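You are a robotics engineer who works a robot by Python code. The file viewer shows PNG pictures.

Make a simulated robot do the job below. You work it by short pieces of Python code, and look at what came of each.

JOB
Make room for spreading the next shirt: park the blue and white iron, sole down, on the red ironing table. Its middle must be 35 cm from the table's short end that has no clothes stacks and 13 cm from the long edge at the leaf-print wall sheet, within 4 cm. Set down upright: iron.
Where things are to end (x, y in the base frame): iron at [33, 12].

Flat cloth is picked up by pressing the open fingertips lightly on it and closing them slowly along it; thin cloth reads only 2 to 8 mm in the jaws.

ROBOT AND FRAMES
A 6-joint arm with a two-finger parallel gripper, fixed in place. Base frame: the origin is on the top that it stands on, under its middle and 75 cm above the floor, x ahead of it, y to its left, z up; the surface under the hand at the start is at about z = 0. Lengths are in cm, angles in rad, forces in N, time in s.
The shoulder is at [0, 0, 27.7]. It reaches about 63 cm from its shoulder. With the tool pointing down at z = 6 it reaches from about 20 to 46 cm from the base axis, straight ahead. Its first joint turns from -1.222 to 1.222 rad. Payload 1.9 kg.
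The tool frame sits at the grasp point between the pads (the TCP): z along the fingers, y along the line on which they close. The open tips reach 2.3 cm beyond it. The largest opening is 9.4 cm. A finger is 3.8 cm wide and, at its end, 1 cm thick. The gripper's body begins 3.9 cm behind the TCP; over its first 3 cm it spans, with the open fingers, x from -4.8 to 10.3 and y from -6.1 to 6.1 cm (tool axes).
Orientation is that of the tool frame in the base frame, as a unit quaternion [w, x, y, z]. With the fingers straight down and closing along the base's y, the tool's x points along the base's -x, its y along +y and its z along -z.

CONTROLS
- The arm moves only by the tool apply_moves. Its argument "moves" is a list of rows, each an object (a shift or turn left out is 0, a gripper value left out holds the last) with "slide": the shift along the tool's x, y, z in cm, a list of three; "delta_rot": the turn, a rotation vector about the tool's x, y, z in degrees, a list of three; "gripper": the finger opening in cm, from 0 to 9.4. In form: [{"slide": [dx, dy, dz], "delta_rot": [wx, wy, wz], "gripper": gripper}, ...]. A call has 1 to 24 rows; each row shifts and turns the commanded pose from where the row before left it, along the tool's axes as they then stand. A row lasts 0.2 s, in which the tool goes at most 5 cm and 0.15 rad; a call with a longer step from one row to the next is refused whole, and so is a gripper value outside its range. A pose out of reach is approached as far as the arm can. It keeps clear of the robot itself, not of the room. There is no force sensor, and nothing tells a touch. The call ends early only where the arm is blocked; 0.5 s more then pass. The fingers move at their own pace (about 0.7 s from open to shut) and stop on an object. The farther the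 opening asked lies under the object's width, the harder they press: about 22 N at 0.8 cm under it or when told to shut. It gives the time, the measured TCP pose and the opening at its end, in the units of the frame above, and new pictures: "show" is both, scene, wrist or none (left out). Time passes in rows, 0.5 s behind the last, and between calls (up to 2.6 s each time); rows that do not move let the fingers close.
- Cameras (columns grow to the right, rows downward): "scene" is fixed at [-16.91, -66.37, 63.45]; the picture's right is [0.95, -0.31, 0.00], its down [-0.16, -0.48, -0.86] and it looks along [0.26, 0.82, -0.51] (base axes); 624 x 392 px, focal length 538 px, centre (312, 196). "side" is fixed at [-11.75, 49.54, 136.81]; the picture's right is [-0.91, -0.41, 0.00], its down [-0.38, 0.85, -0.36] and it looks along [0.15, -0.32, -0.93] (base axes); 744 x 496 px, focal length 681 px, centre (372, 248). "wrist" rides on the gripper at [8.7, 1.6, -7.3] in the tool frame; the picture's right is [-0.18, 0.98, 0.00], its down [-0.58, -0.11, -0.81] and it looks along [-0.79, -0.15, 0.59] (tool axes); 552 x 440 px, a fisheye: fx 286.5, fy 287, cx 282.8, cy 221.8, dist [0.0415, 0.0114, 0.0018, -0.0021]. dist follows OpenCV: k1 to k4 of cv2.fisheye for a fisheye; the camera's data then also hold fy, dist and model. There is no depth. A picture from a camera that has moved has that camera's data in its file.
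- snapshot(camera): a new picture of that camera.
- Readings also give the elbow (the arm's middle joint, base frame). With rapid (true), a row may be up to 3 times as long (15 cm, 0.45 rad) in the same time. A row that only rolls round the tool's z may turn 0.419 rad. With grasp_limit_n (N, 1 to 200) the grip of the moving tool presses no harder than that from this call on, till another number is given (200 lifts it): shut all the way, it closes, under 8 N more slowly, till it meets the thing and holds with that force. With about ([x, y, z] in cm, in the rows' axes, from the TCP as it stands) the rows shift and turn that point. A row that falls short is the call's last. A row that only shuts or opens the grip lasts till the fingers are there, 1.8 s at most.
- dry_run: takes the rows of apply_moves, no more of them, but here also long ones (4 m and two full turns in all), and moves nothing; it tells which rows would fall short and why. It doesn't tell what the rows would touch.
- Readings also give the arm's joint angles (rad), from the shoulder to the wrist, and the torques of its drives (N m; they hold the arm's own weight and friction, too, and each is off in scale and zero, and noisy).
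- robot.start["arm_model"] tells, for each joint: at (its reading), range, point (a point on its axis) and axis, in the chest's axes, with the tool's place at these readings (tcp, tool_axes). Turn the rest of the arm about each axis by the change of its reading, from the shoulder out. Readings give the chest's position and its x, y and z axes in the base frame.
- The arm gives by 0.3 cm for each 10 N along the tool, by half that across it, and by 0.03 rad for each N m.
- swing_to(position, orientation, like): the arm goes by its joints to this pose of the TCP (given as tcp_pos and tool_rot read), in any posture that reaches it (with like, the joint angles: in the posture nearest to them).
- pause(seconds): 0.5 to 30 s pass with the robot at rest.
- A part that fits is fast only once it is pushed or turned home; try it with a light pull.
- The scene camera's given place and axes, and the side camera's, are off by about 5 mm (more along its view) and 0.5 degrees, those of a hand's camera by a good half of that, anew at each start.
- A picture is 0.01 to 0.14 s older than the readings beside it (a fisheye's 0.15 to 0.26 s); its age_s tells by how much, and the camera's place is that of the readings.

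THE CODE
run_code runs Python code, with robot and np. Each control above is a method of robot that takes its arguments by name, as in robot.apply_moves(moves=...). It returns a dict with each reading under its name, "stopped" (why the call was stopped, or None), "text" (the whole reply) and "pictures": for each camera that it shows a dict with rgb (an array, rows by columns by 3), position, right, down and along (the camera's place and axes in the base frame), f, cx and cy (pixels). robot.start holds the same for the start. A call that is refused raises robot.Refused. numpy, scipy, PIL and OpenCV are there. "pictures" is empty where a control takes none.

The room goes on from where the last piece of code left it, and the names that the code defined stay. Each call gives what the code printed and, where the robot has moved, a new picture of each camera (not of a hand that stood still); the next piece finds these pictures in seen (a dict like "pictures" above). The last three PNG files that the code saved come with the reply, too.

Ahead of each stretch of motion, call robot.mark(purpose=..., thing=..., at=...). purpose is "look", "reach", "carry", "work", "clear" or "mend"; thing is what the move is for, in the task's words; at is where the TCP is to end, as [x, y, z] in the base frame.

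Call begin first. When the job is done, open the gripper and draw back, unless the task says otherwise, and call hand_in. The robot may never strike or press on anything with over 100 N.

Request:
begin()

```text
The code runs in /workdir/runs/start0.
time: 0.0
tcp_pos: [29.9, -11.09, 26.0]
tool_rot: [0.0, 0.0, 1.0, 0.0]
finger_gap: 9.4
joint angles: [0.354, 0.435, 0.0, 1.628, -0.353, 1.269, -0.707]
joint torques: [0.07, -5.85, 0.02, -2.97, -0.02, 0.04, -0.05]
elbow: [12.46, -4.62, 50.06]
chest position: [-0.04, -0.06, 27.65]
chest axes: [[1.0, 0.0004, 0.0], [-0.0004, 1.0, 0.0], [0.0, 0.0, 1.0]]
at 0 s; pictures: scene, wrist, side
```

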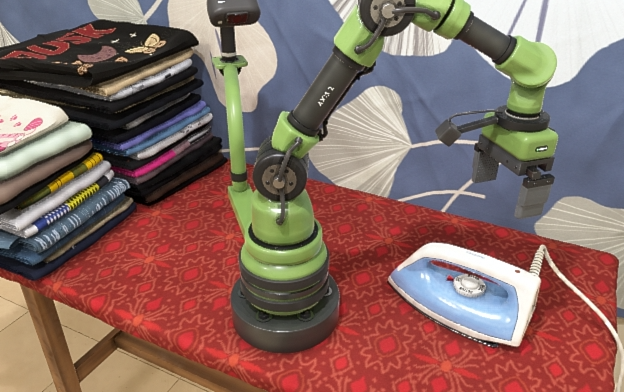

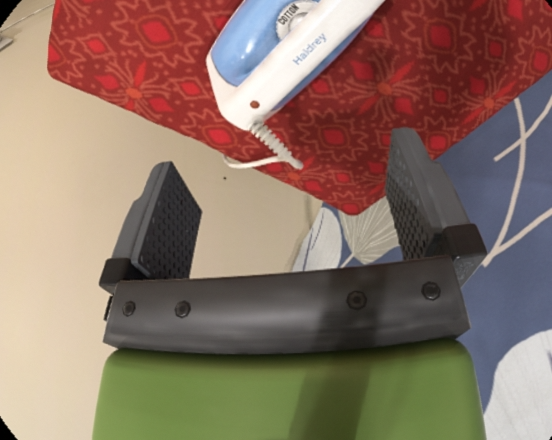

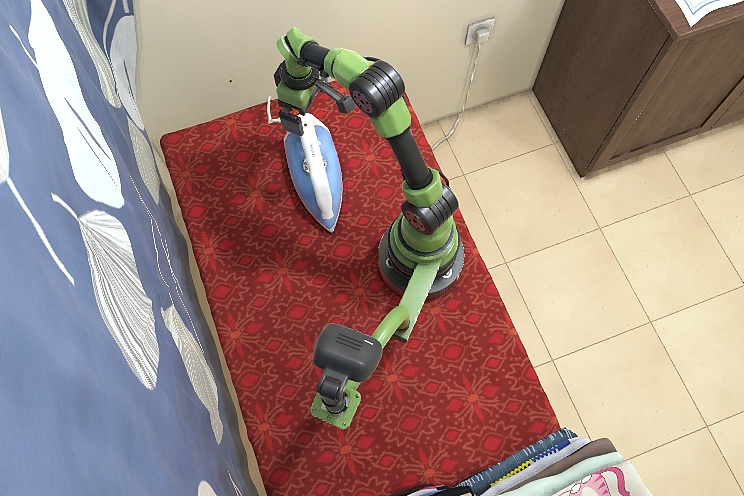

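```python
from PIL import Image
import cv2
S=robot.start
print(S.keys())
for k,v in S['pictures'].items():
    print(k,{a:b for a,b in v.items() if a!='rgb'}, v['rgb'].shape)
print(S['arm_model'])
P=S['pictures']
def crop(img,box,s,name):
    im=Image.fromarray(img).crop(box); im=im.resize((im.width*s,im.height*s),Image.BICUBIC); im.save(name)
crop(P['scene']['rgb'],(370,200,624,392),5,'a.png')
crop(P['side']['rgb'],(240,70,400,250),6,'b.png')
crop(P['wrist']['rgb'],(150,0,450,230),4,'c.png')
```

```text
dict_keys(['stopped', 'text', 'time', 'tcp_pos', 'tool_rot', 'finger_gap', 'joint angles', 'joint torques', 'elbow', 'chest position', 'chest axes', 'pictures', 'arm_model'])
scene {'position': array([-16.91, -66.37,  63.45]), 'right': array([ 0.952, -0.306,  0.   ]), 'down': array([-0.1557, -0.4843, -0.8609]), 'along': array([ 0.2634,  0.8196, -0.5087]), 'f': 538.5, 'cx': 312.0, 'cy': 196.0, 'age_s': 0.112} (392, 624, 3)
wrist {'position': array([21.35, -9.38, 33.14]), 'right': array([ 1.846e-01,  9.828e-01, -3.000e-04]), 'down': array([ 0.5814, -0.109 ,  0.8062]), 'along': array([ 0.7924, -0.1491, -0.5916]), 'f': 286.5, 'cx': 282.8, 'cy': 221.8, 'fy': 287.0, 'dist': array([ 0.0415,  0.0114,  0.0018, -0.0021]), 'model': 'fisheye', 'age_s': 0.206} (440, 552, 3)
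side {'position': array([-11.75,  49.54, 136.81]), 'right': array([-0.9121, -0.4099,  0.    ]), 'down': array([-0.383 ,  0.8524, -0.3561]), 'along': array([ 0.146 , -0.3248, -0.9344]), 'f': 681.4, 'cx': 372.0, 'cy': 248.0, 'age_s': 0.066} (496, 744, 3)
{'at': [0.35343, 0.43459, 0.0, 1.62874, -0.35273, 1.26903, -0.70633], 'range': [[-1.18682, 1.18682], [-1.46608, 2.05949], [0.0, 0.0], [0.03491, 2.56563], [-2.86234, 2.86234], [-2.86234, 2.86234], [-3.00197, 3.00197]], 'point': [[0.0, 0.0, -10.7], [0.0, 0.0, 0.0], [3.05, -1.13, 7.01], [12.25, -4.52, 22.34], [18.68, -6.89, 21.42], [30.06, -11.09, 14.91], [30.06, -11.09, 8.91]], 'axis': [[0.0, 0.0, -1.0], [0.3462, 0.9382, 0.0], [0.0, 0.0, 0.0], [0.3462, 0.9382, 0.0], [0.8266, -0.305, -0.4729], [0.562, 0.6588, -0.5002], [0.0001, -0.0001, -1.0]], 'slides': [False, False, False, False, False, False, False], 'tcp': [30.06, -11.09, -1.79], 'tool_axes': [[-1.0, 0.0, -0.0001], [0.0, 1.0, -0.0001], [0.0001, -0.0001, -1.0]]}
at 0 s; pictures: a.png, b.png, c.png
```

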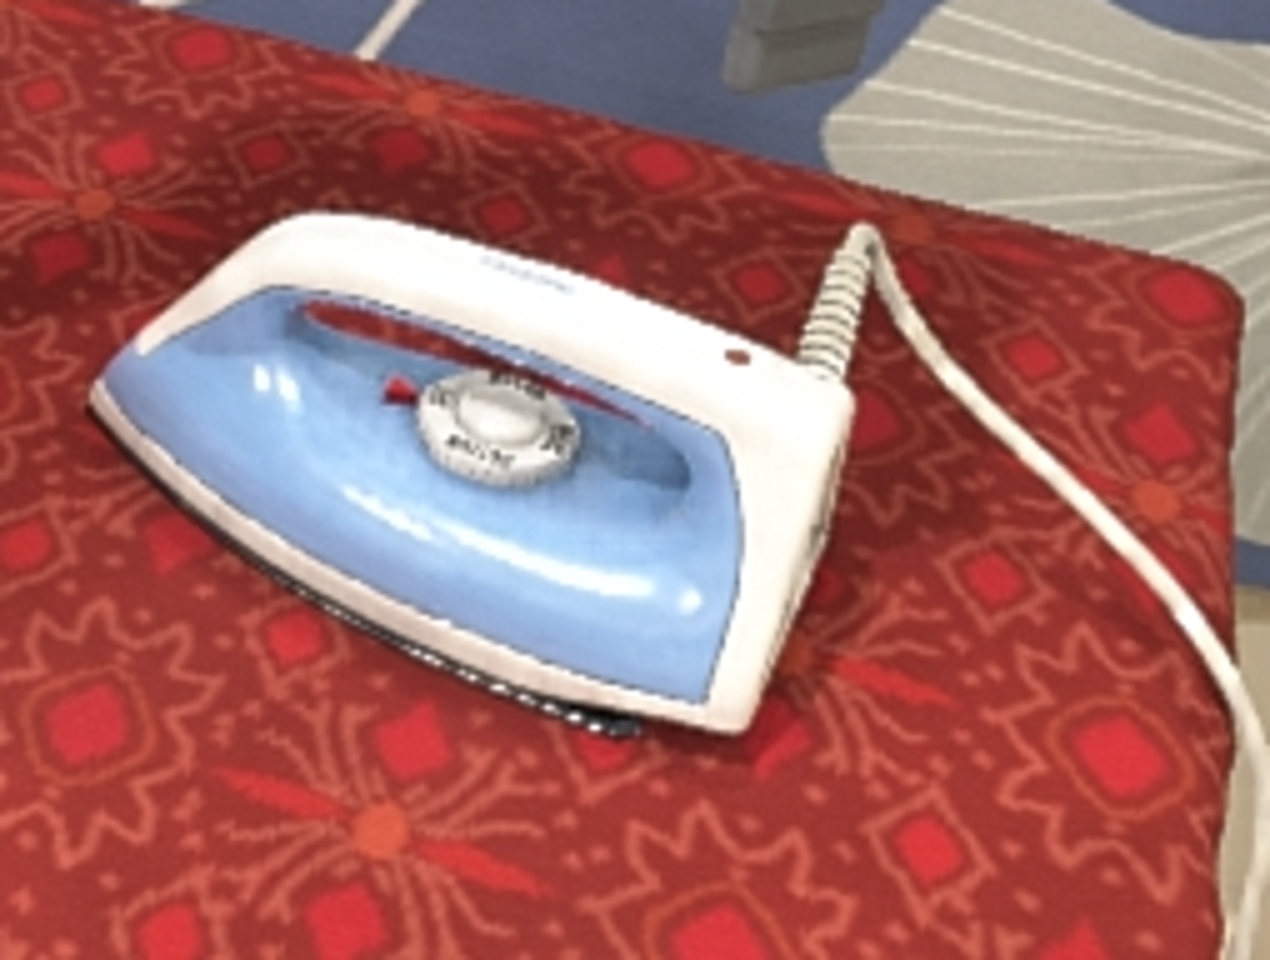

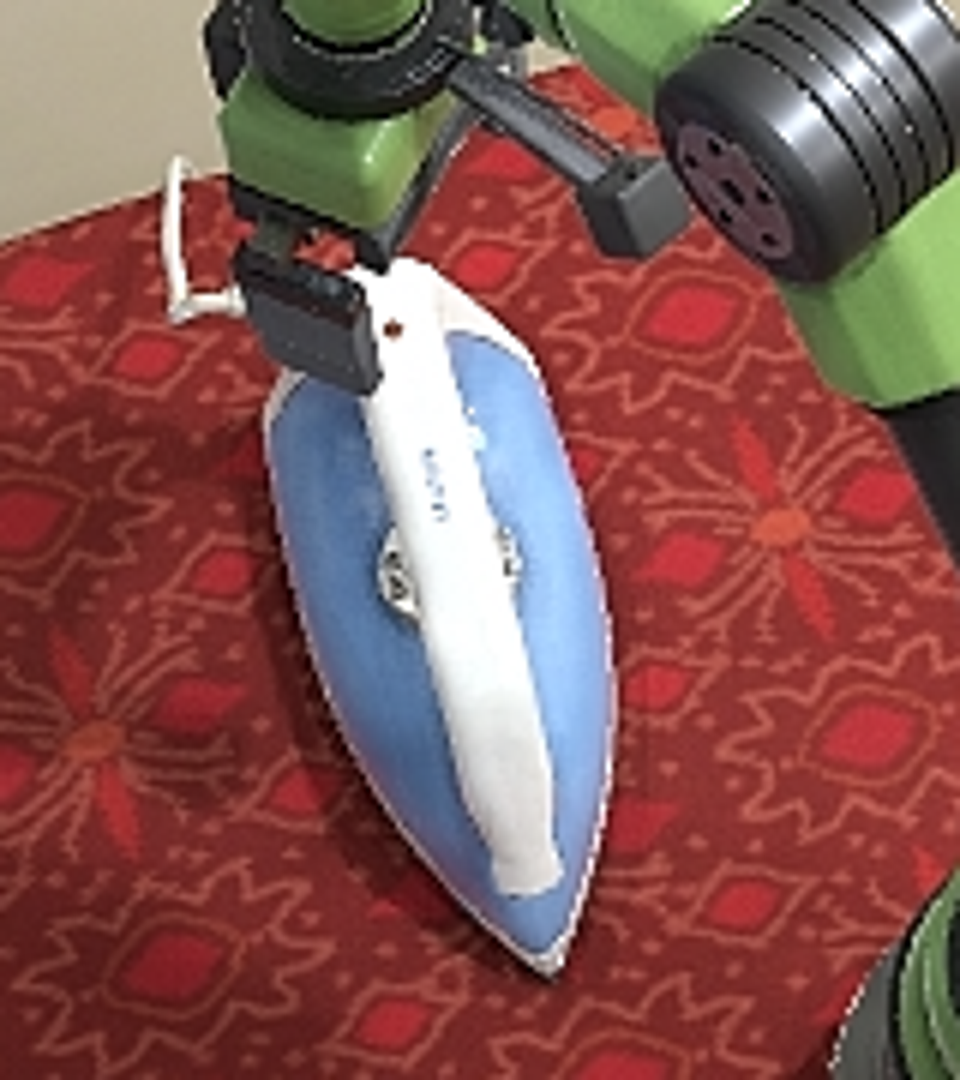

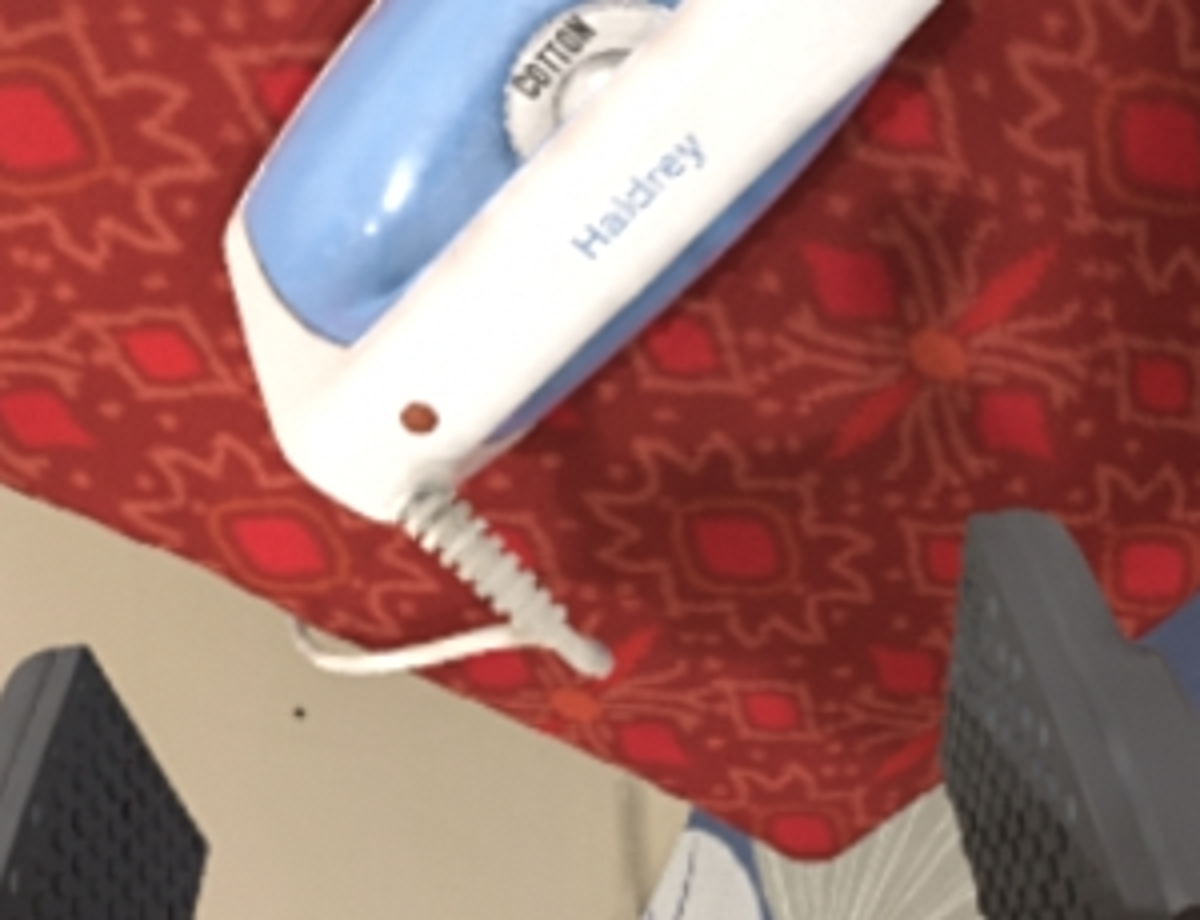

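```python
def ray(c,u,v):
    if c.get('model')=='fisheye':
        K=np.array([[c['f'],0,c['cx']],[0,c['fy'],c['cy']],[0,0,1]])
        x,y=cv2.fisheye.undistortPoints(np.array([[[u,v]]],float),K,np.array(c['dist'],float))[0,0]
    else:
        x,y=(u-c['cx'])/c['f'],(v-c['cy'])/c['f']
    d=x*c['right']+y*c['down']+c['along']
    return np.array(c['position'],float),d/np.linalg.norm(d)
def proj(c,p):
    d=np.array(p,float)-c['position']; q=np.array([d@c['right'],d@c['down'],d@c['along']])
    if c.get('model')=='fisheye':
        r=np.hypot(q[0],q[1]); th=np.arctan2(r,q[2]); k=c['dist']
        td=th*(1+k[0]*th**2+k[1]*th**4+k[2]*th**6+k[3]*th**8)
        return np.array([c['cx']+c['f']*td*q[0]/r,c['cy']+c['fy']*td*q[1]/r])
    return np.array([c['cx']+c['f']*q[0]/q[2],c['cy']+c['f']*q[1]/q[2]])
def onz(c,u,v,z=0):
    o,d=ray(c,u,v); return o+d*(z-o[2])/d[2]
def tri(*obs):
    A=np.zeros((3,3));b=np.zeros(3);R=[]
    for c,u,v in obs:
        o,d=ray(c,u,v); M=np.eye(3)-np.outer(d,d); A+=M;b+=M@o;R.append((o,M))
    p=np.linalg.solve(A,b)
    return p.round(2),[round(float(np.linalg.norm(M@(p-o))),2) for o,M in R]
sc,sd,wr=P['scene'],P['side'],P['wrist']
A=lambda x,y:(sc,370+x/5-.5,200+y/5-.5)
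B=lambda x,y:(sd,240+x/6-.5,70+y/6-.5)
C=lambda x,y:(wr,150+x/4-.5,y/4-.5)
print('lamp',tri(A(738,356),B(393,328),C(418,417)))
print('text',tri(A(528,275),B(435,485),C(640,197)))
print('text H',tri(A(575,291),B(428,452),C(583,247)))
print('text y',tri(A(482,260),B(442,520),C(700,148)))
print('nose',tri(A(90,400),B(552,978)))
print('white end',tri(A(138,345),B(528,892)))
print('cordtip',tri(A(865,228),B(178,315),C(605,665)))
print('rear corner',tri(A(748,728),B(535,360),C(225,245)))
print('table corner',tri(A(1235,275),(sd,163,135),C(815,860)))
for n,o in dict(corner=A(1235,275),e1=A(0,-0),e2=A(1222,900),e3=A(400,65)).items(): print(n,onz(*o).round(1))
for uv in [(163,135),(200,265),(262,485),(250,108),(335,77),(412,108),(490,275),(560,425)]: print(uv,onz(sd,*uv).round(1))
for uv in [(49,72),(352,214),(200,140),(450,152),(550,72),(52,10)]: print(uv,onz(wr,*uv).round(1))
crop(sd['rgb'],(130,0,520,300),3,'a.png')
crop(sc['rgb'],(0,0,624,392),2,'b.png')
```

```text
lamp (array([ 32.72, -13.95,  11.71]), [0.15, 0.56, 0.42])
text (array([28.64, -8.77, 11.96]), [0.14, 0.63, 0.49])
text H (array([29.5 , -9.93, 11.93]), [0.23, 0.7, 0.47])
text y (array([27.8 , -7.6 , 11.93]), [0.07, 0.59, 0.54])
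nose (array([19.29,  2.38,  0.5 ]), [0.3, 0.3])
white end (array([20.5 ,  0.99,  3.85]), [0.07, 0.07])
cordtip (array([ 39.36, -10.9 ,  12.95]), [0.19, 0.62, 0.44])
rear corner (array([ 30.96, -19.8 ,   2.17]), [0.2, 0.93, 0.73])
table corner (array([65.13, -3.96,  0.24]), [0.28, 0.55, 0.29])
corner [65.8 -3.8  0. ]
e1 [28.  30.3 -0. ]
e2 [ 42.  -28.2   0. ]
e3 [42.6 19.8  0. ]
(163, 135) [64.7 -3.7  0. ]
(200, 265) [41.4 20.5  0. ]
(262, 485) [ 8.9 54.4  0. ]
(250, 108) [ 49.9 -18.2   0. ]
(335, 77) [ 35.5 -34.1   0. ]
(412, 108) [ 15.4 -33.7   0. ]
(490, 275) [-15.7  -2.7   0. ]
(560, 425) [-39.1  20.7   0. ]
(49, 72) [ 26.1 -42.7   0. ]
(352, 214) [65.7 -4.2  0. ]
(200, 140) [ 43.7 -25.9   0. ]
(450, 152) [52.1 12.2  0. ]
(550, 72) [37.5 26.2  0. ]
(52, 10) [ 19.2 -36.7   0. ]
at 0 s; pictures: a.png, b.png
```

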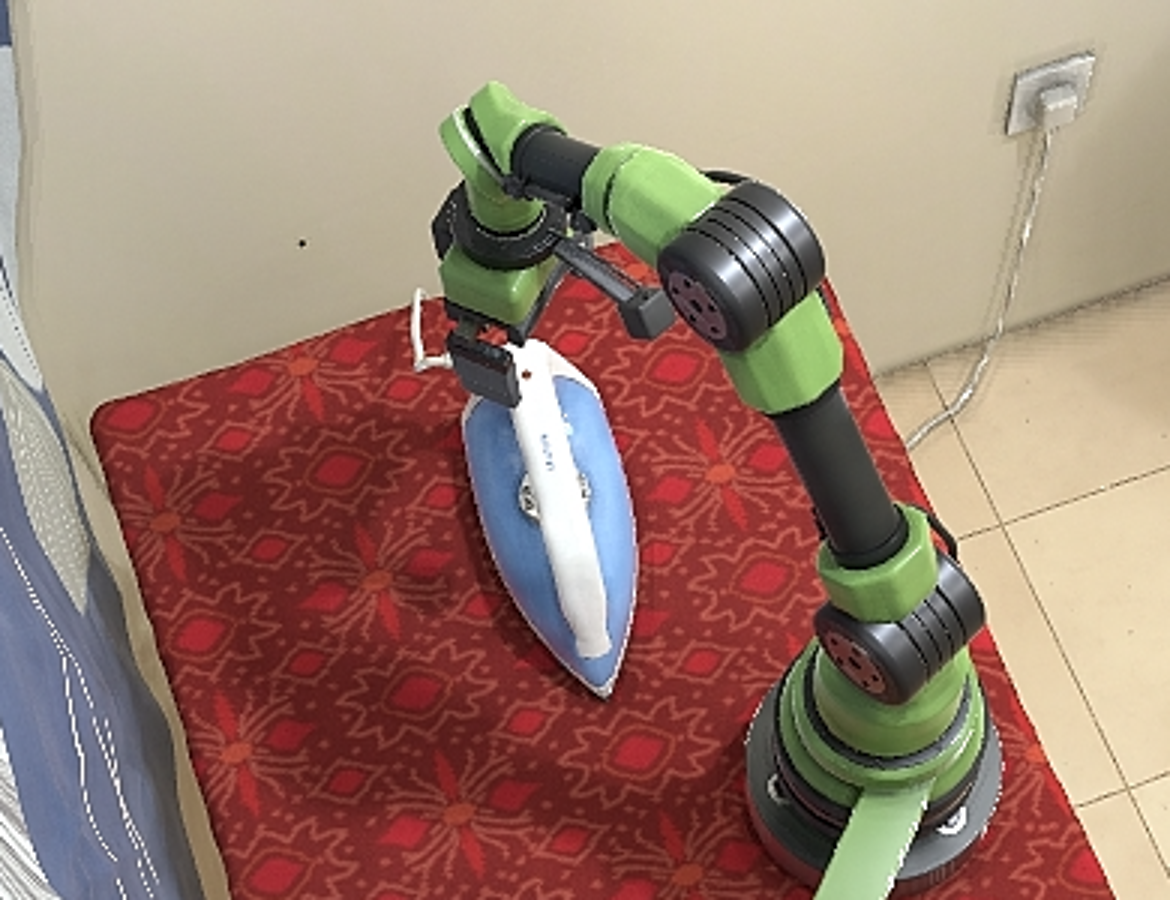

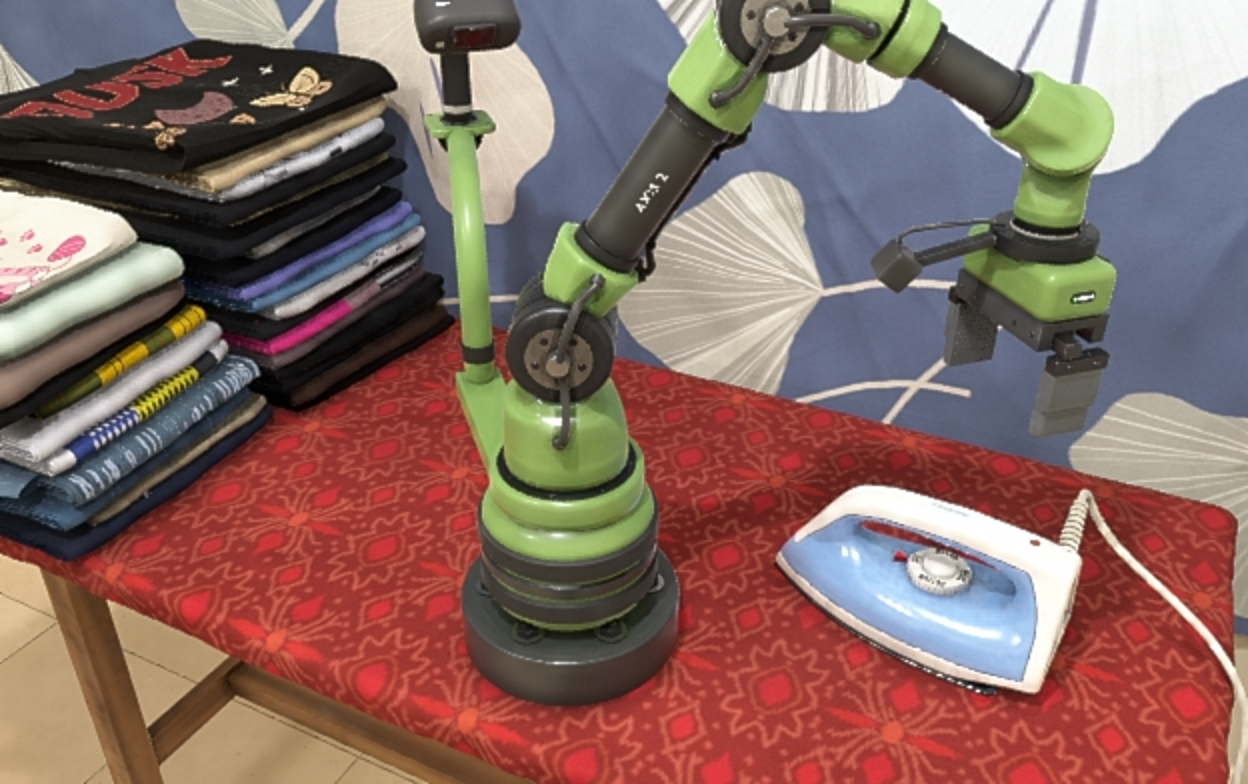

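```python
def projN(c,Pts):
    d=Pts-c['position']; x,y,z=d@c['right'],d@c['down'],d@c['along']
    if c.get('model')=='fisheye':
        r=np.hypot(x,y)+1e-9; th=np.arctan2(r,z); k=c['dist']
        td=th*(1+k[0]*th**2+k[1]*th**4+k[2]*th**6+k[3]*th**8)
        return c['cx']+c['f']*td*x/r,c['cy']+c['fy']*td*y/r
    return c['cx']+c['f']*x/z,c['cy']+c['f']*y/z
def rect(c,o,e1,e2,r1,r2,s=30,grid=2):
    a=np.arange(r1[0],r1[1],1/s); b=np.arange(r2[1],r2[0],-1/s)
    aa,bb=np.meshgrid(a,b); Pts=np.array(o)+aa[...,None]*np.array(e1)+bb[...,None]*np.array(e2)
    u,v=projN(c,Pts)
    im=cv2.remap(np.ascontiguousarray(c['rgb']),u.astype('f4'),v.astype('f4'),cv2.INTER_CUBIC)
    ov=im.copy()
    for g in range(int(np.ceil(r1[0]/grid))*grid,int(r1[1])+1,grid):
        x=int((g-r1[0])*s); cv2.line(ov,(x,0),(x,im.shape[0]),(0,255,0) if g else (0,0,0),1); cv2.putText(im,str(g),(x+2,12),0,.45,(255,255,0),1)
    for g in range(int(np.ceil(r2[0]/grid))*grid,int(r2[1])+1,grid):
        y=int((r2[1]-g)*s); cv2.line(ov,(0,y),(im.shape[1],y),(0,255,0) if g else (0,0,0),1); cv2.putText(im,str(g),(2,y-2),0,.45,(255,255,0),1)
    return cv2.addWeighted(im,.65,ov,.35,0)
h=np.array([27.8-32.72,-7.6+13.95,0]); h/=np.linalg.norm(h); print(h,np.degrees(np.arctan2(h[1],h[0])))
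n=np.array([h[1],-h[0],0]); o=np.array([27.4,-7.1,0]); Z=np.array([0,0,1.])
Image.fromarray(np.vstack([rect(sc,o,-h,Z,(-16,16),(-2,16),35),rect(sc,o-1.5*n,-h,Z,(-16,16),(4,16),35)])).save('a.png')
Image.fromarray(np.vstack([rect(c,o+11.5*Z,-h,n,(-16,16),(-6,6),30) for c in (sd,wr,sc)])).save('b.png')
Image.fromarray(np.vstack([rect(c,o+2*Z,-h,n,(-16,16),(-8,8),25) for c in (sd,wr,sc)])).save('c.png')
print('dial',tri(A(500,415),B(452,570),C(610,105)))
print('cotton',tri(A(480,452),B(508,555),C(553,58)))
```

```text
[-0.61247444  0.79049039  0.        ] 127.76863720135658
dial (array([28.51, -8.79,  6.13]), [0.29, 0.75, 0.52])
cotton (array([ 27.06, -10.03,   6.04]), [0.21, 0.8, 0.61])
at 0 s; pictures: a.png, b.png, c.png
```

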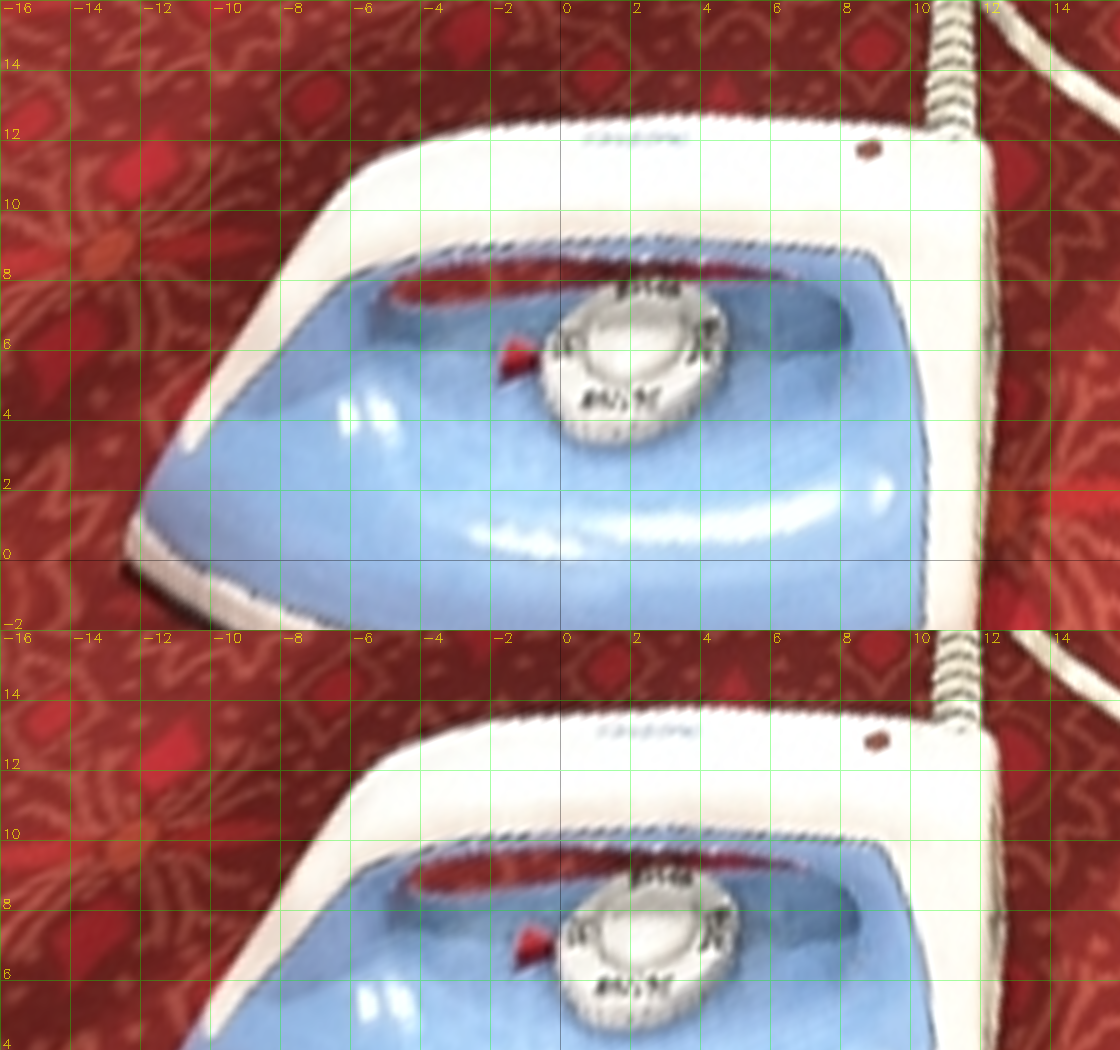

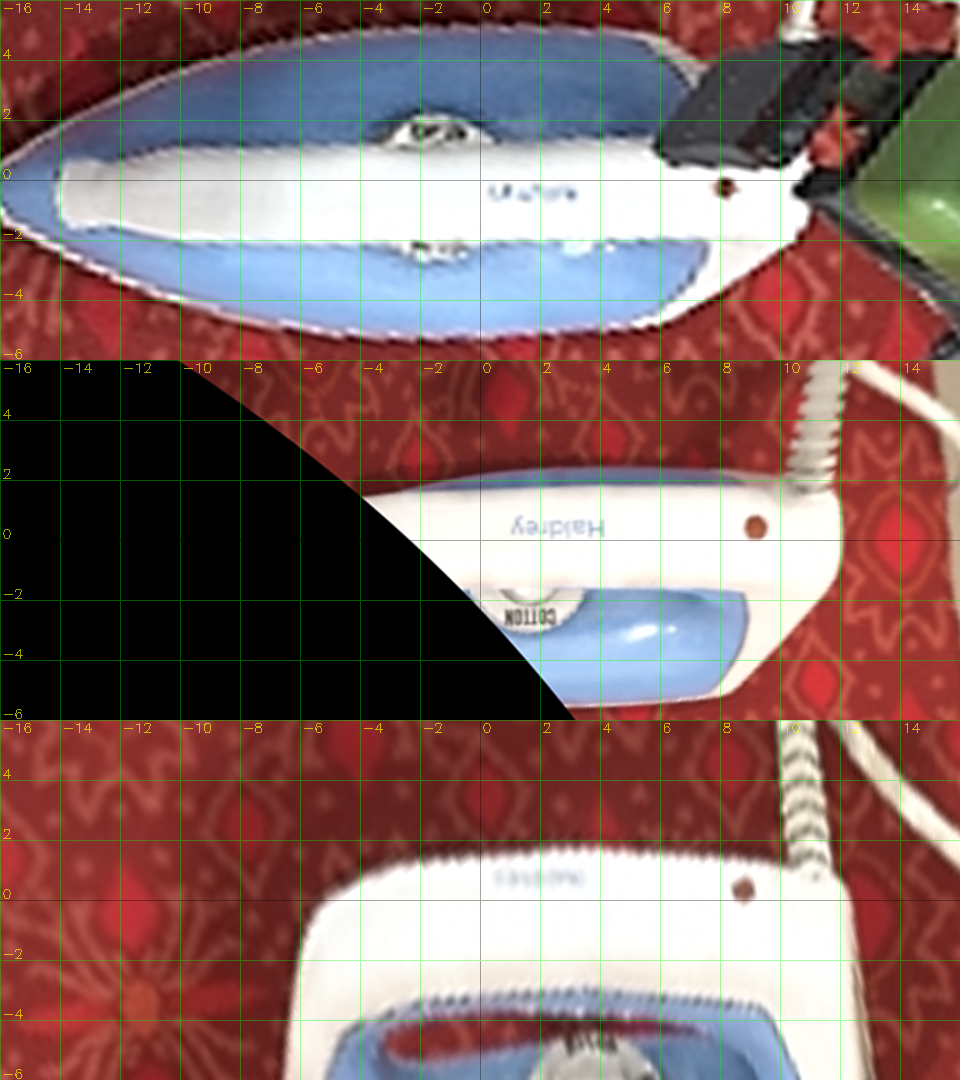

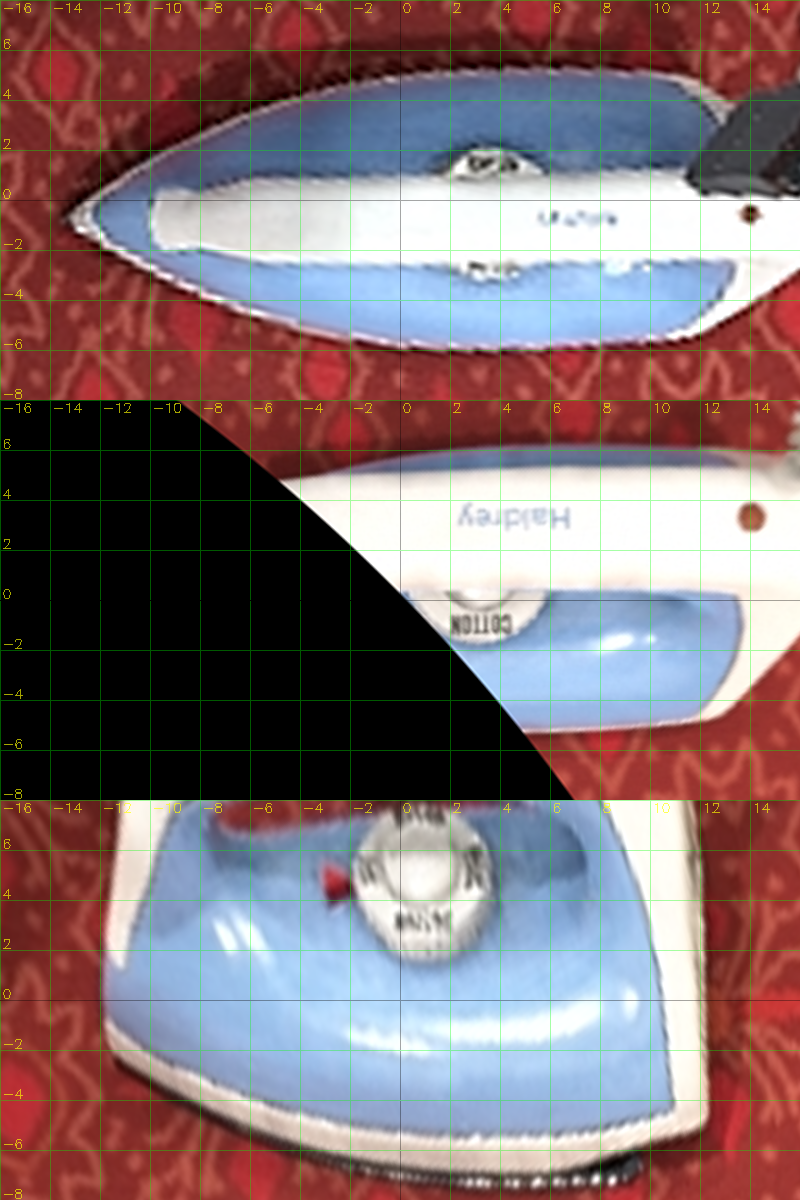

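```python
from scipy.spatial.transform import Rotation as Rot
def Rdown(phi):
    return Rot.from_euler('z',phi,degrees=True)*Rot.from_quat([0,1,0,0])
cmd=dict(p=np.array(S['tcp_pos'],float),R=Rdown(0))
def rows_for(poses,grips=None):
    p,R=cmd['p'],cmd['R']; rows=[]
    for i,(q,Q) in enumerate(poses):
        r=dict(slide=[float(x) for x in R.inv().apply(np.array(q)-p)],delta_rot=[float(x) for x in (R.inv()*Q).as_rotvec(degrees=True)])
        if grips is not None: r['gripper']=float(grips[i])
        rows.append(r); p,R=np.array(q,float),Q
    return rows
def run(poses,grips=None,**kw):
    r=robot.apply_moves(moves=rows_for(poses,grips),**kw)
    cmd['p'],cmd['R']=np.array(poses[-1][0],float),poses[-1][1]
    print(r['text']); return r
sm=lambda t:t*t*(3-2*t)
phi=-52.2
g=o-1.2*h+0.1*n
pre=g+Z*17.0
N=10; p0=cmd['p'].copy()
poses=[(p0+(pre-p0)*sm(i/N),Rdown(phi*sm(i/N))) for i in range(1,N+1)]
grips=[9.4+(7-9.4)*i/N for i in range(1,N+1)]
print(pre, robot.dry_run(moves=rows_for(poses+[(g+Z*10.2,Rdown(phi)),(g+Z*15,Rdown(phi)),(np.array([33.7,11,15]),Rdown(phi)),(np.array([33.7,11,10]),Rdown(phi))]))['text'])
robot.mark(purpose='reach',thing='iron',at=[float(x) for x in g+Z*10.2])
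grips=[9.4,9.4,9.0,8.6,8.2,7.8,7.4,7.0,7.0,7.0]
r=run(poses,grips)
```

```text
[28.21401837 -7.98734102 17.        ] every row is in reach
time: 2.6
tcp_pos: [28.23, -7.89, 17.09]
tool_rot: [0.0, 0.44, 0.898, 0.003]
finger_gap: 6.99
joint angles: [0.274, 0.543, 0.0, 1.96, -0.187, 0.742, 0.442]
joint torques: [0.2, -5.6, -0.02, -1.95, 0.09, -0.08, -0.08]
elbow: [15.14, -4.29, 48.75]
joints allow a turn about the tool's z of: [2.443, -3.316]
chest position: [-0.04, -0.06, 27.65]
chest axes: [[1.0, 0.0, 0.0], [0.0, 1.0, 0.0], [0.0, 0.0, 1.0]]
at 3 s; pictures: scene, wrist, side
```

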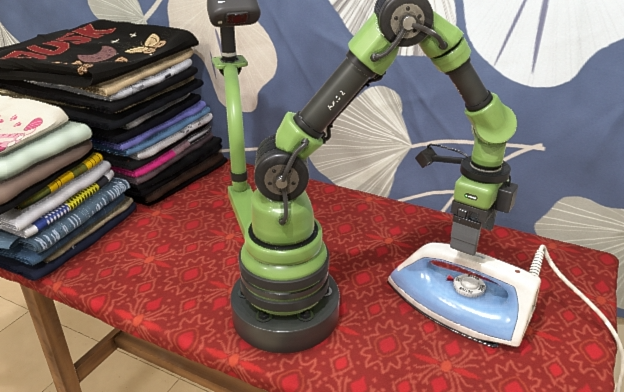

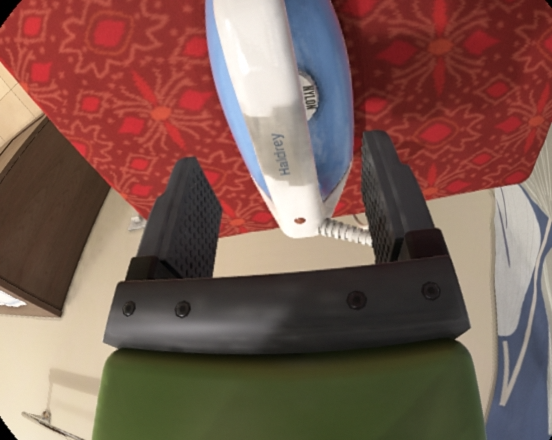

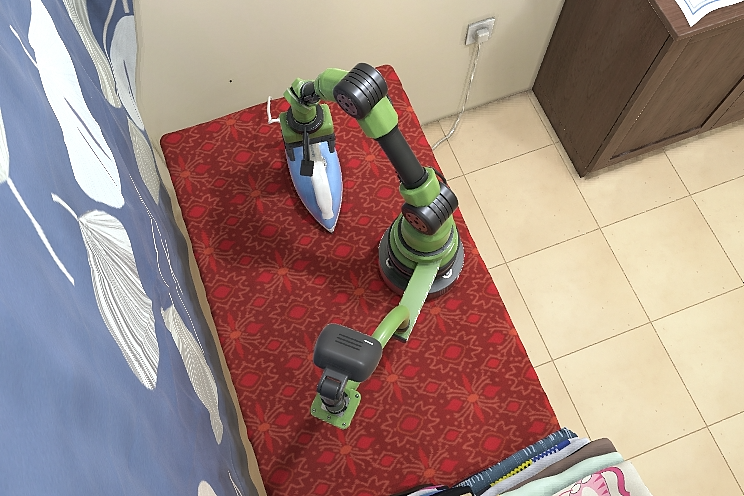

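```python
w1=seen['wrist']; P1=dict(seen)
crop(w1['rgb'],(150,0,450,260),4,'a.png')
Image.fromarray(np.vstack([rect(c,o+11.9*Z,-h,n,(-14,16),(-6,6),35,1) for c in (w1,wr)])).save('b.png')
crop(seen['scene']['rgb'],(370,130,624,392),4,'c.png')
print(tri((w1,300,220),C(418,417)), tri((w1,300,220),A(738,356)))
print(tri((w1,285,171),C(583,247)),tri((w1,277,136),C(700,148)))
```

```text
(array([ 32.92, -14.02,  11.96]), [0.12, 0.12]) (array([ 32.82, -14.09,  11.83]), [0.04, 0.04])
(array([ 29.68, -10.06,  12.22]), [0.17, 0.17]) (array([27.98, -7.73, 12.66]), [0.13, 0.13])
at 3 s; pictures: a.png, b.png, c.png
```

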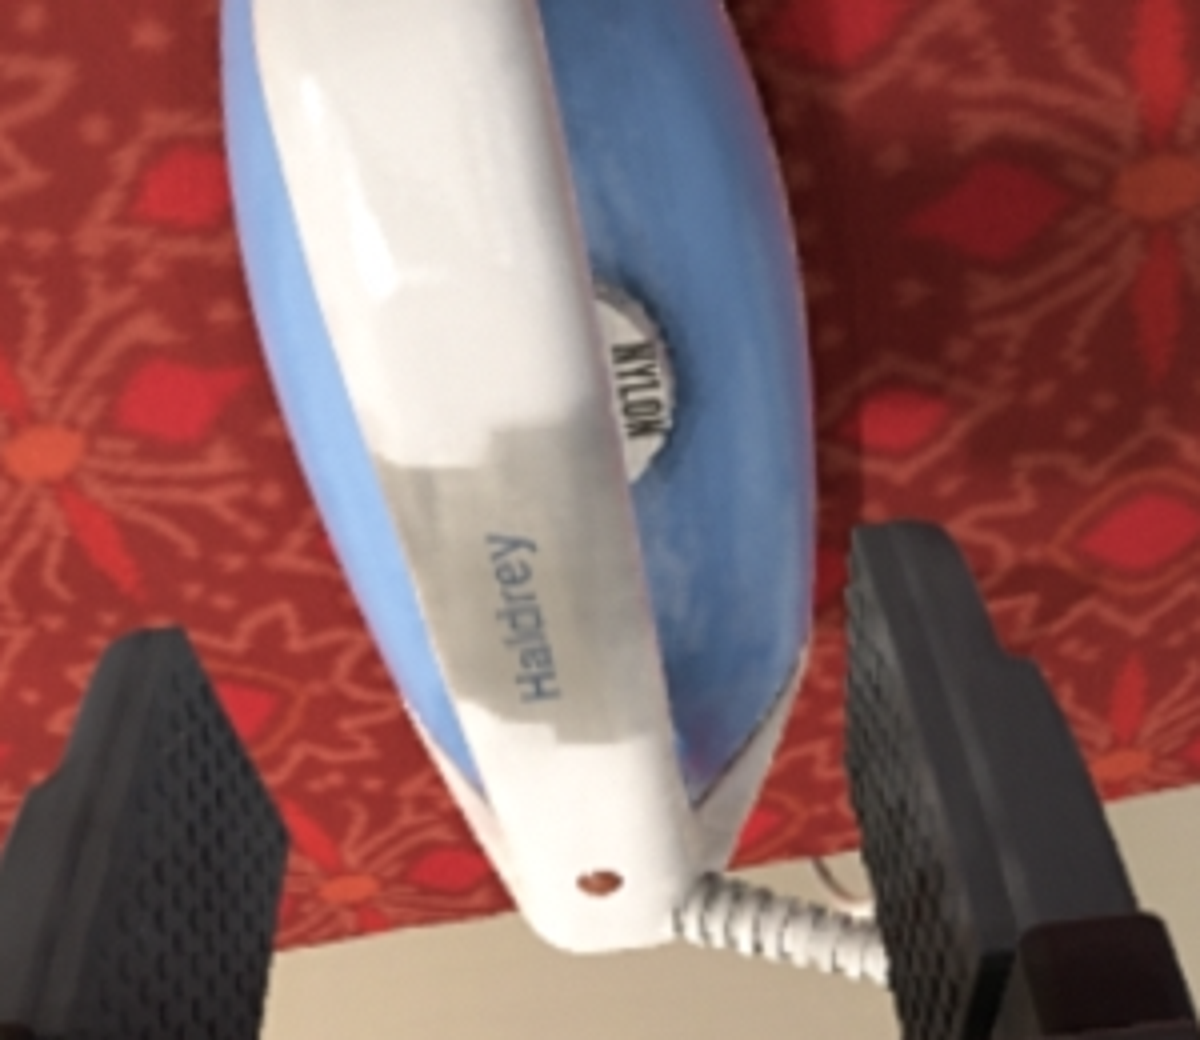

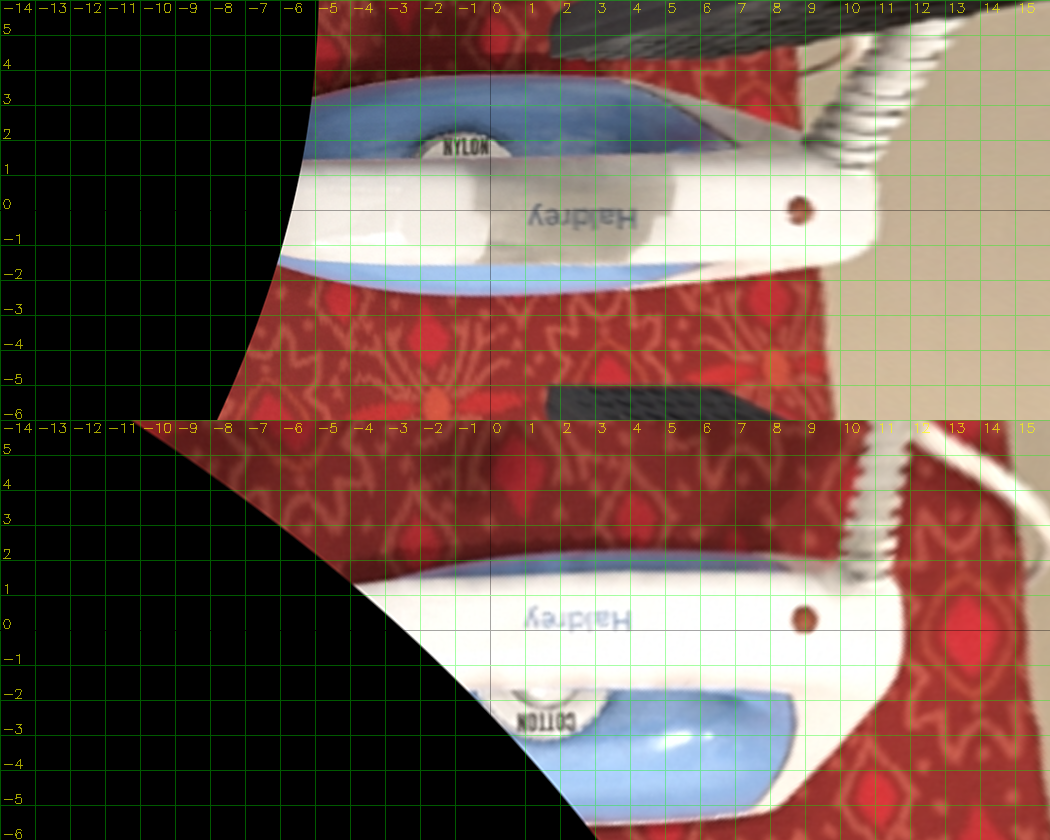

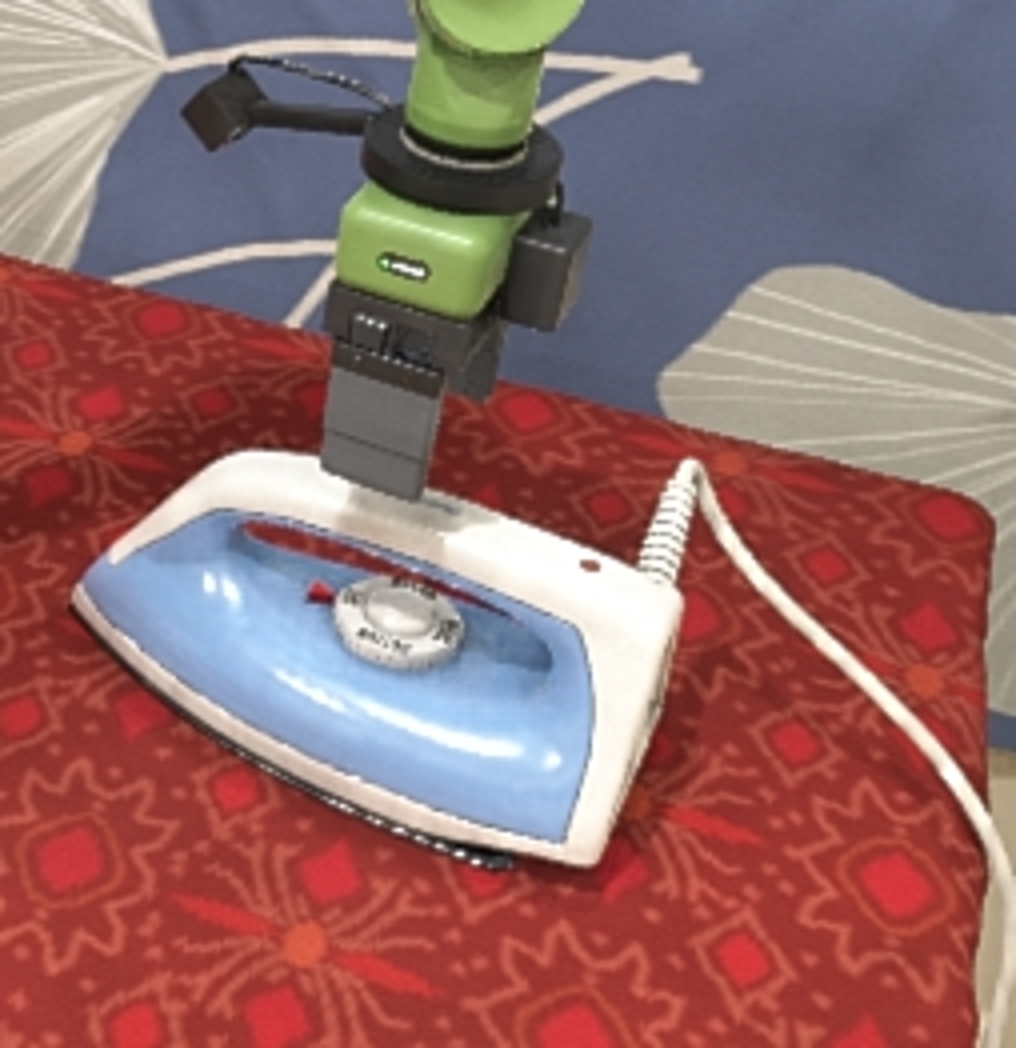

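```python
G=o-1.2*h-0.05*n+Z*10.3
robot.mark(purpose='reach',thing='iron',at=[float(x) for x in G])
p0=cmd['p'].copy(); N=5
poses=[(p0+(G-p0)*sm(i/N),Rdown(phi)) for i in range(1,N+1)]+[(G,Rdown(phi))]*2
r=run(poses,[7,7,6.6,6.2,6.0,6.0,0])
```

```text
time: 5.0
tcp_pos: [28.04, -8.03, 10.16]
tool_rot: [-0.001, 0.439, 0.899, 0.001]
finger_gap: 3.29
joint angles: [0.279, 0.754, 0.0, 2.005, -0.103, 0.443, 0.51]
joint torques: [0.1, -6.16, 0.0, -1.4, 0.08, -0.01, -0.03]
elbow: [18.89, -5.31, 44.9]
joints allow a turn about the tool's z of: [2.443, -3.491]
chest position: [-0.04, -0.06, 27.65]
chest axes: [[1.0, 0.0, 0.0], [0.0, 1.0, 0.0], [0.0, 0.0, 1.0]]
at 5 s; pictures: scene, wrist, side
```

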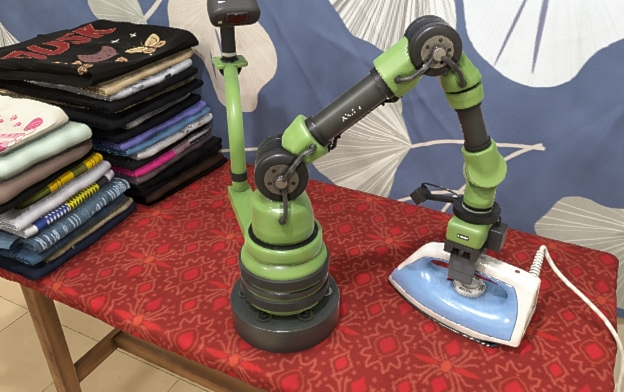

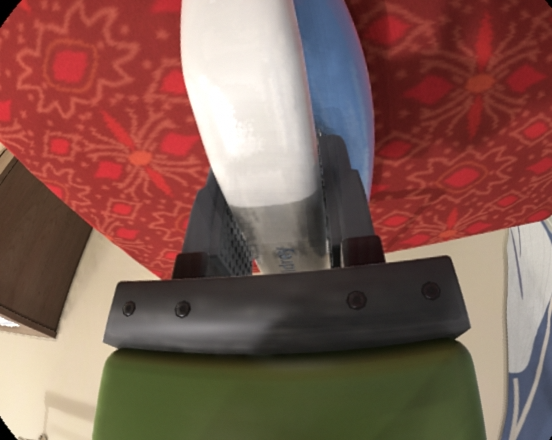

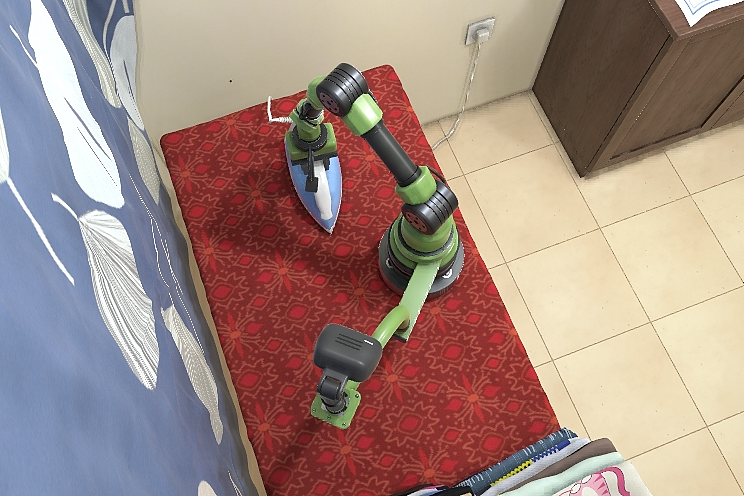

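```python
P2=dict(seen)
T=np.array([32.9,12.0,0])-1.4*h+Z*10.3
print(T)
robot.mark(purpose='carry',thing='iron',at=[float(x) for x in T])
d=(T-G)/np.linalg.norm(T-G)
poses=[(G+Z*z+d*s,Rdown(phi)) for z,s in [(0.4,0),(1.3,0),(2.4,0.2),(3.4,0.7),(4.0,1.3)]]
r=run(poses)
```

```text
[33.75746422 10.89331345 10.3       ]
time: 6.5
tcp_pos: [28.46, -6.77, 14.22]
tool_rot: [-0.003, 0.441, 0.898, -0.001]
finger_gap: 3.29
joint angles: [0.237, 0.628, 0.0, 1.984, -0.159, 0.621, 0.515]
joint torques: [-0.68, -8.54, 0.0, -2.96, 0.03, 0.01, -0.04]
elbow: [16.54, -4.16, 47.36]
joints allow a turn about the tool's z of: [2.443, -3.491]
chest position: [-0.04, -0.06, 27.65]
chest axes: [[1.0, 0.0, -0.0001], [0.0, 1.0, 0.0], [0.0001, 0.0, 1.0]]
at 7 s; pictures: scene, wrist, side
```

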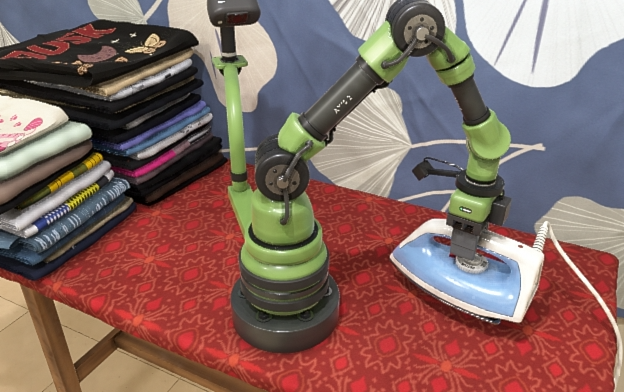

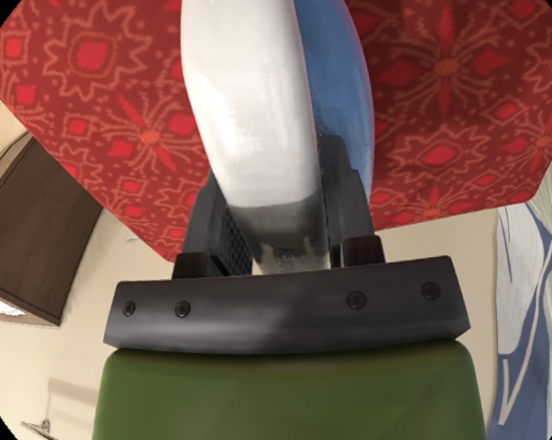

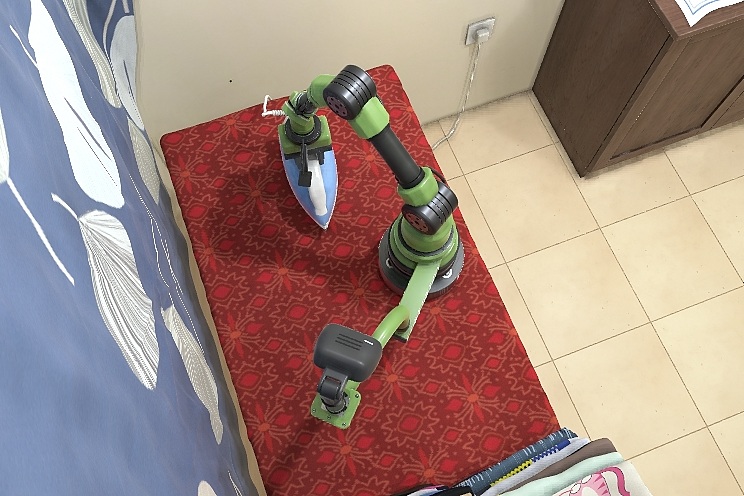

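```python
P3=dict(seen)
p0=cmd['p'].copy(); N=15
poses=[]
for i in range(1,N+1):
    a=sm(min(1,i/11)); b=sm(max(0,(i-7)/8))
    q=p0+(T-p0)*a; q[2]=p0[2]+(10.2-p0[2])*b
    poses.append((q,Rdown(phi)))
r=run(poses)
```

```text
time: 10.1
tcp_pos: [33.94, 10.81, 10.28]
tool_rot: [0.0, 0.438, 0.899, 0.0]
finger_gap: 3.29
joint angles: [-0.307, 0.901, 0.0, 1.606, -0.187, 0.737, 1.021]
joint torques: [-0.56, -8.45, 0.03, -2.86, -0.19, 0.13, -0.06]
elbow: [20.55, 6.21, 41.74]
joints allow a turn about the tool's z of: [1.92, -4.014]
chest position: [-0.04, -0.06, 27.65]
chest axes: [[1.0, 0.0, 0.0], [0.0, 1.0, 0.0], [0.0, 0.0, 1.0]]
at 10 s; pictures: scene, wrist, side
```

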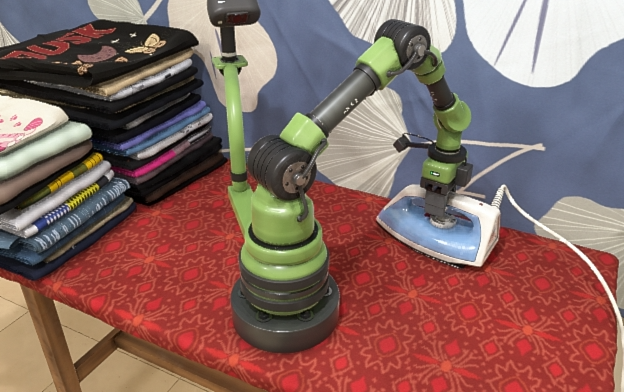

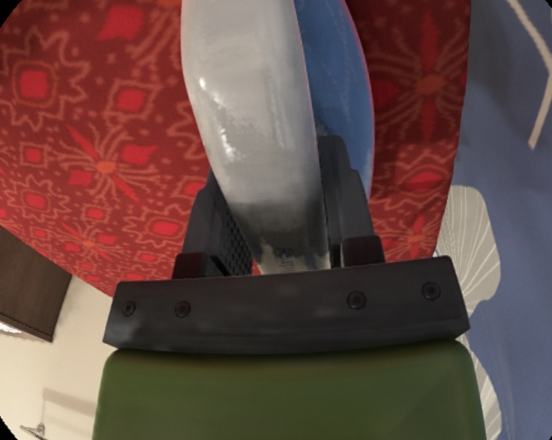

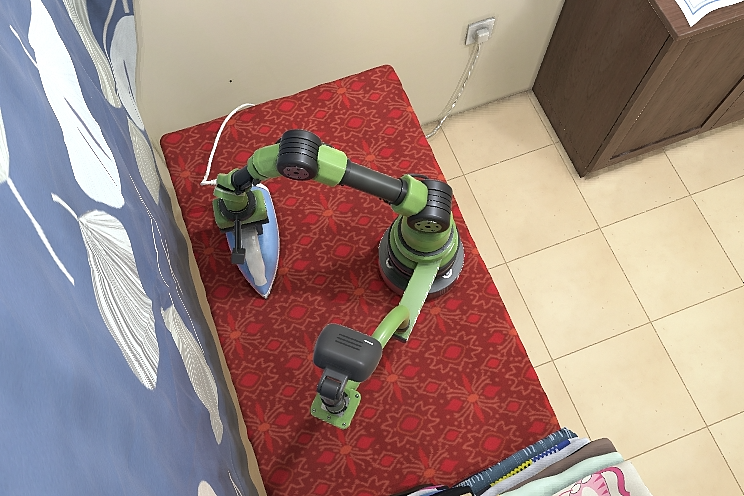

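```python
P4=dict(seen)
o2=o+np.array([33.94-28.04,10.81+8.03,0])
crop(seen['scene']['rgb'],(350,140,560,300),6,'a.png')
Image.fromarray(np.vstack([rect(P2['scene'],o,-h,Z,(-16,16),(-6,14),25),rect(P4['scene'],o2,-h,Z,(-16,16),(-6,14),25)])).save('b.png')
crop(seen['side']['rgb'],(150,90,330,320),5,'c.png')
for nm,p in dict(nose=[19.29,2.38,.5],lamp=[32.8,-14.05,11.85],rc=[30.96,-19.8,2.17]).items():
    q=np.array(p)+o2-o; print(nm,(proj(sc,q)+.5-[350,140])*6,(proj(sd,q)+.5-[150,90])*5)
```

```text
nose [148.33921697 485.75382407] [ 582.47433466 1038.54580725]
lamp [789.88863672 381.37174777] [432.57925236 473.84741752]
rc [792.94558214 753.89988548] [573.12806818 479.46046206]
at 10 s; pictures: a.png, b.png, c.png
```

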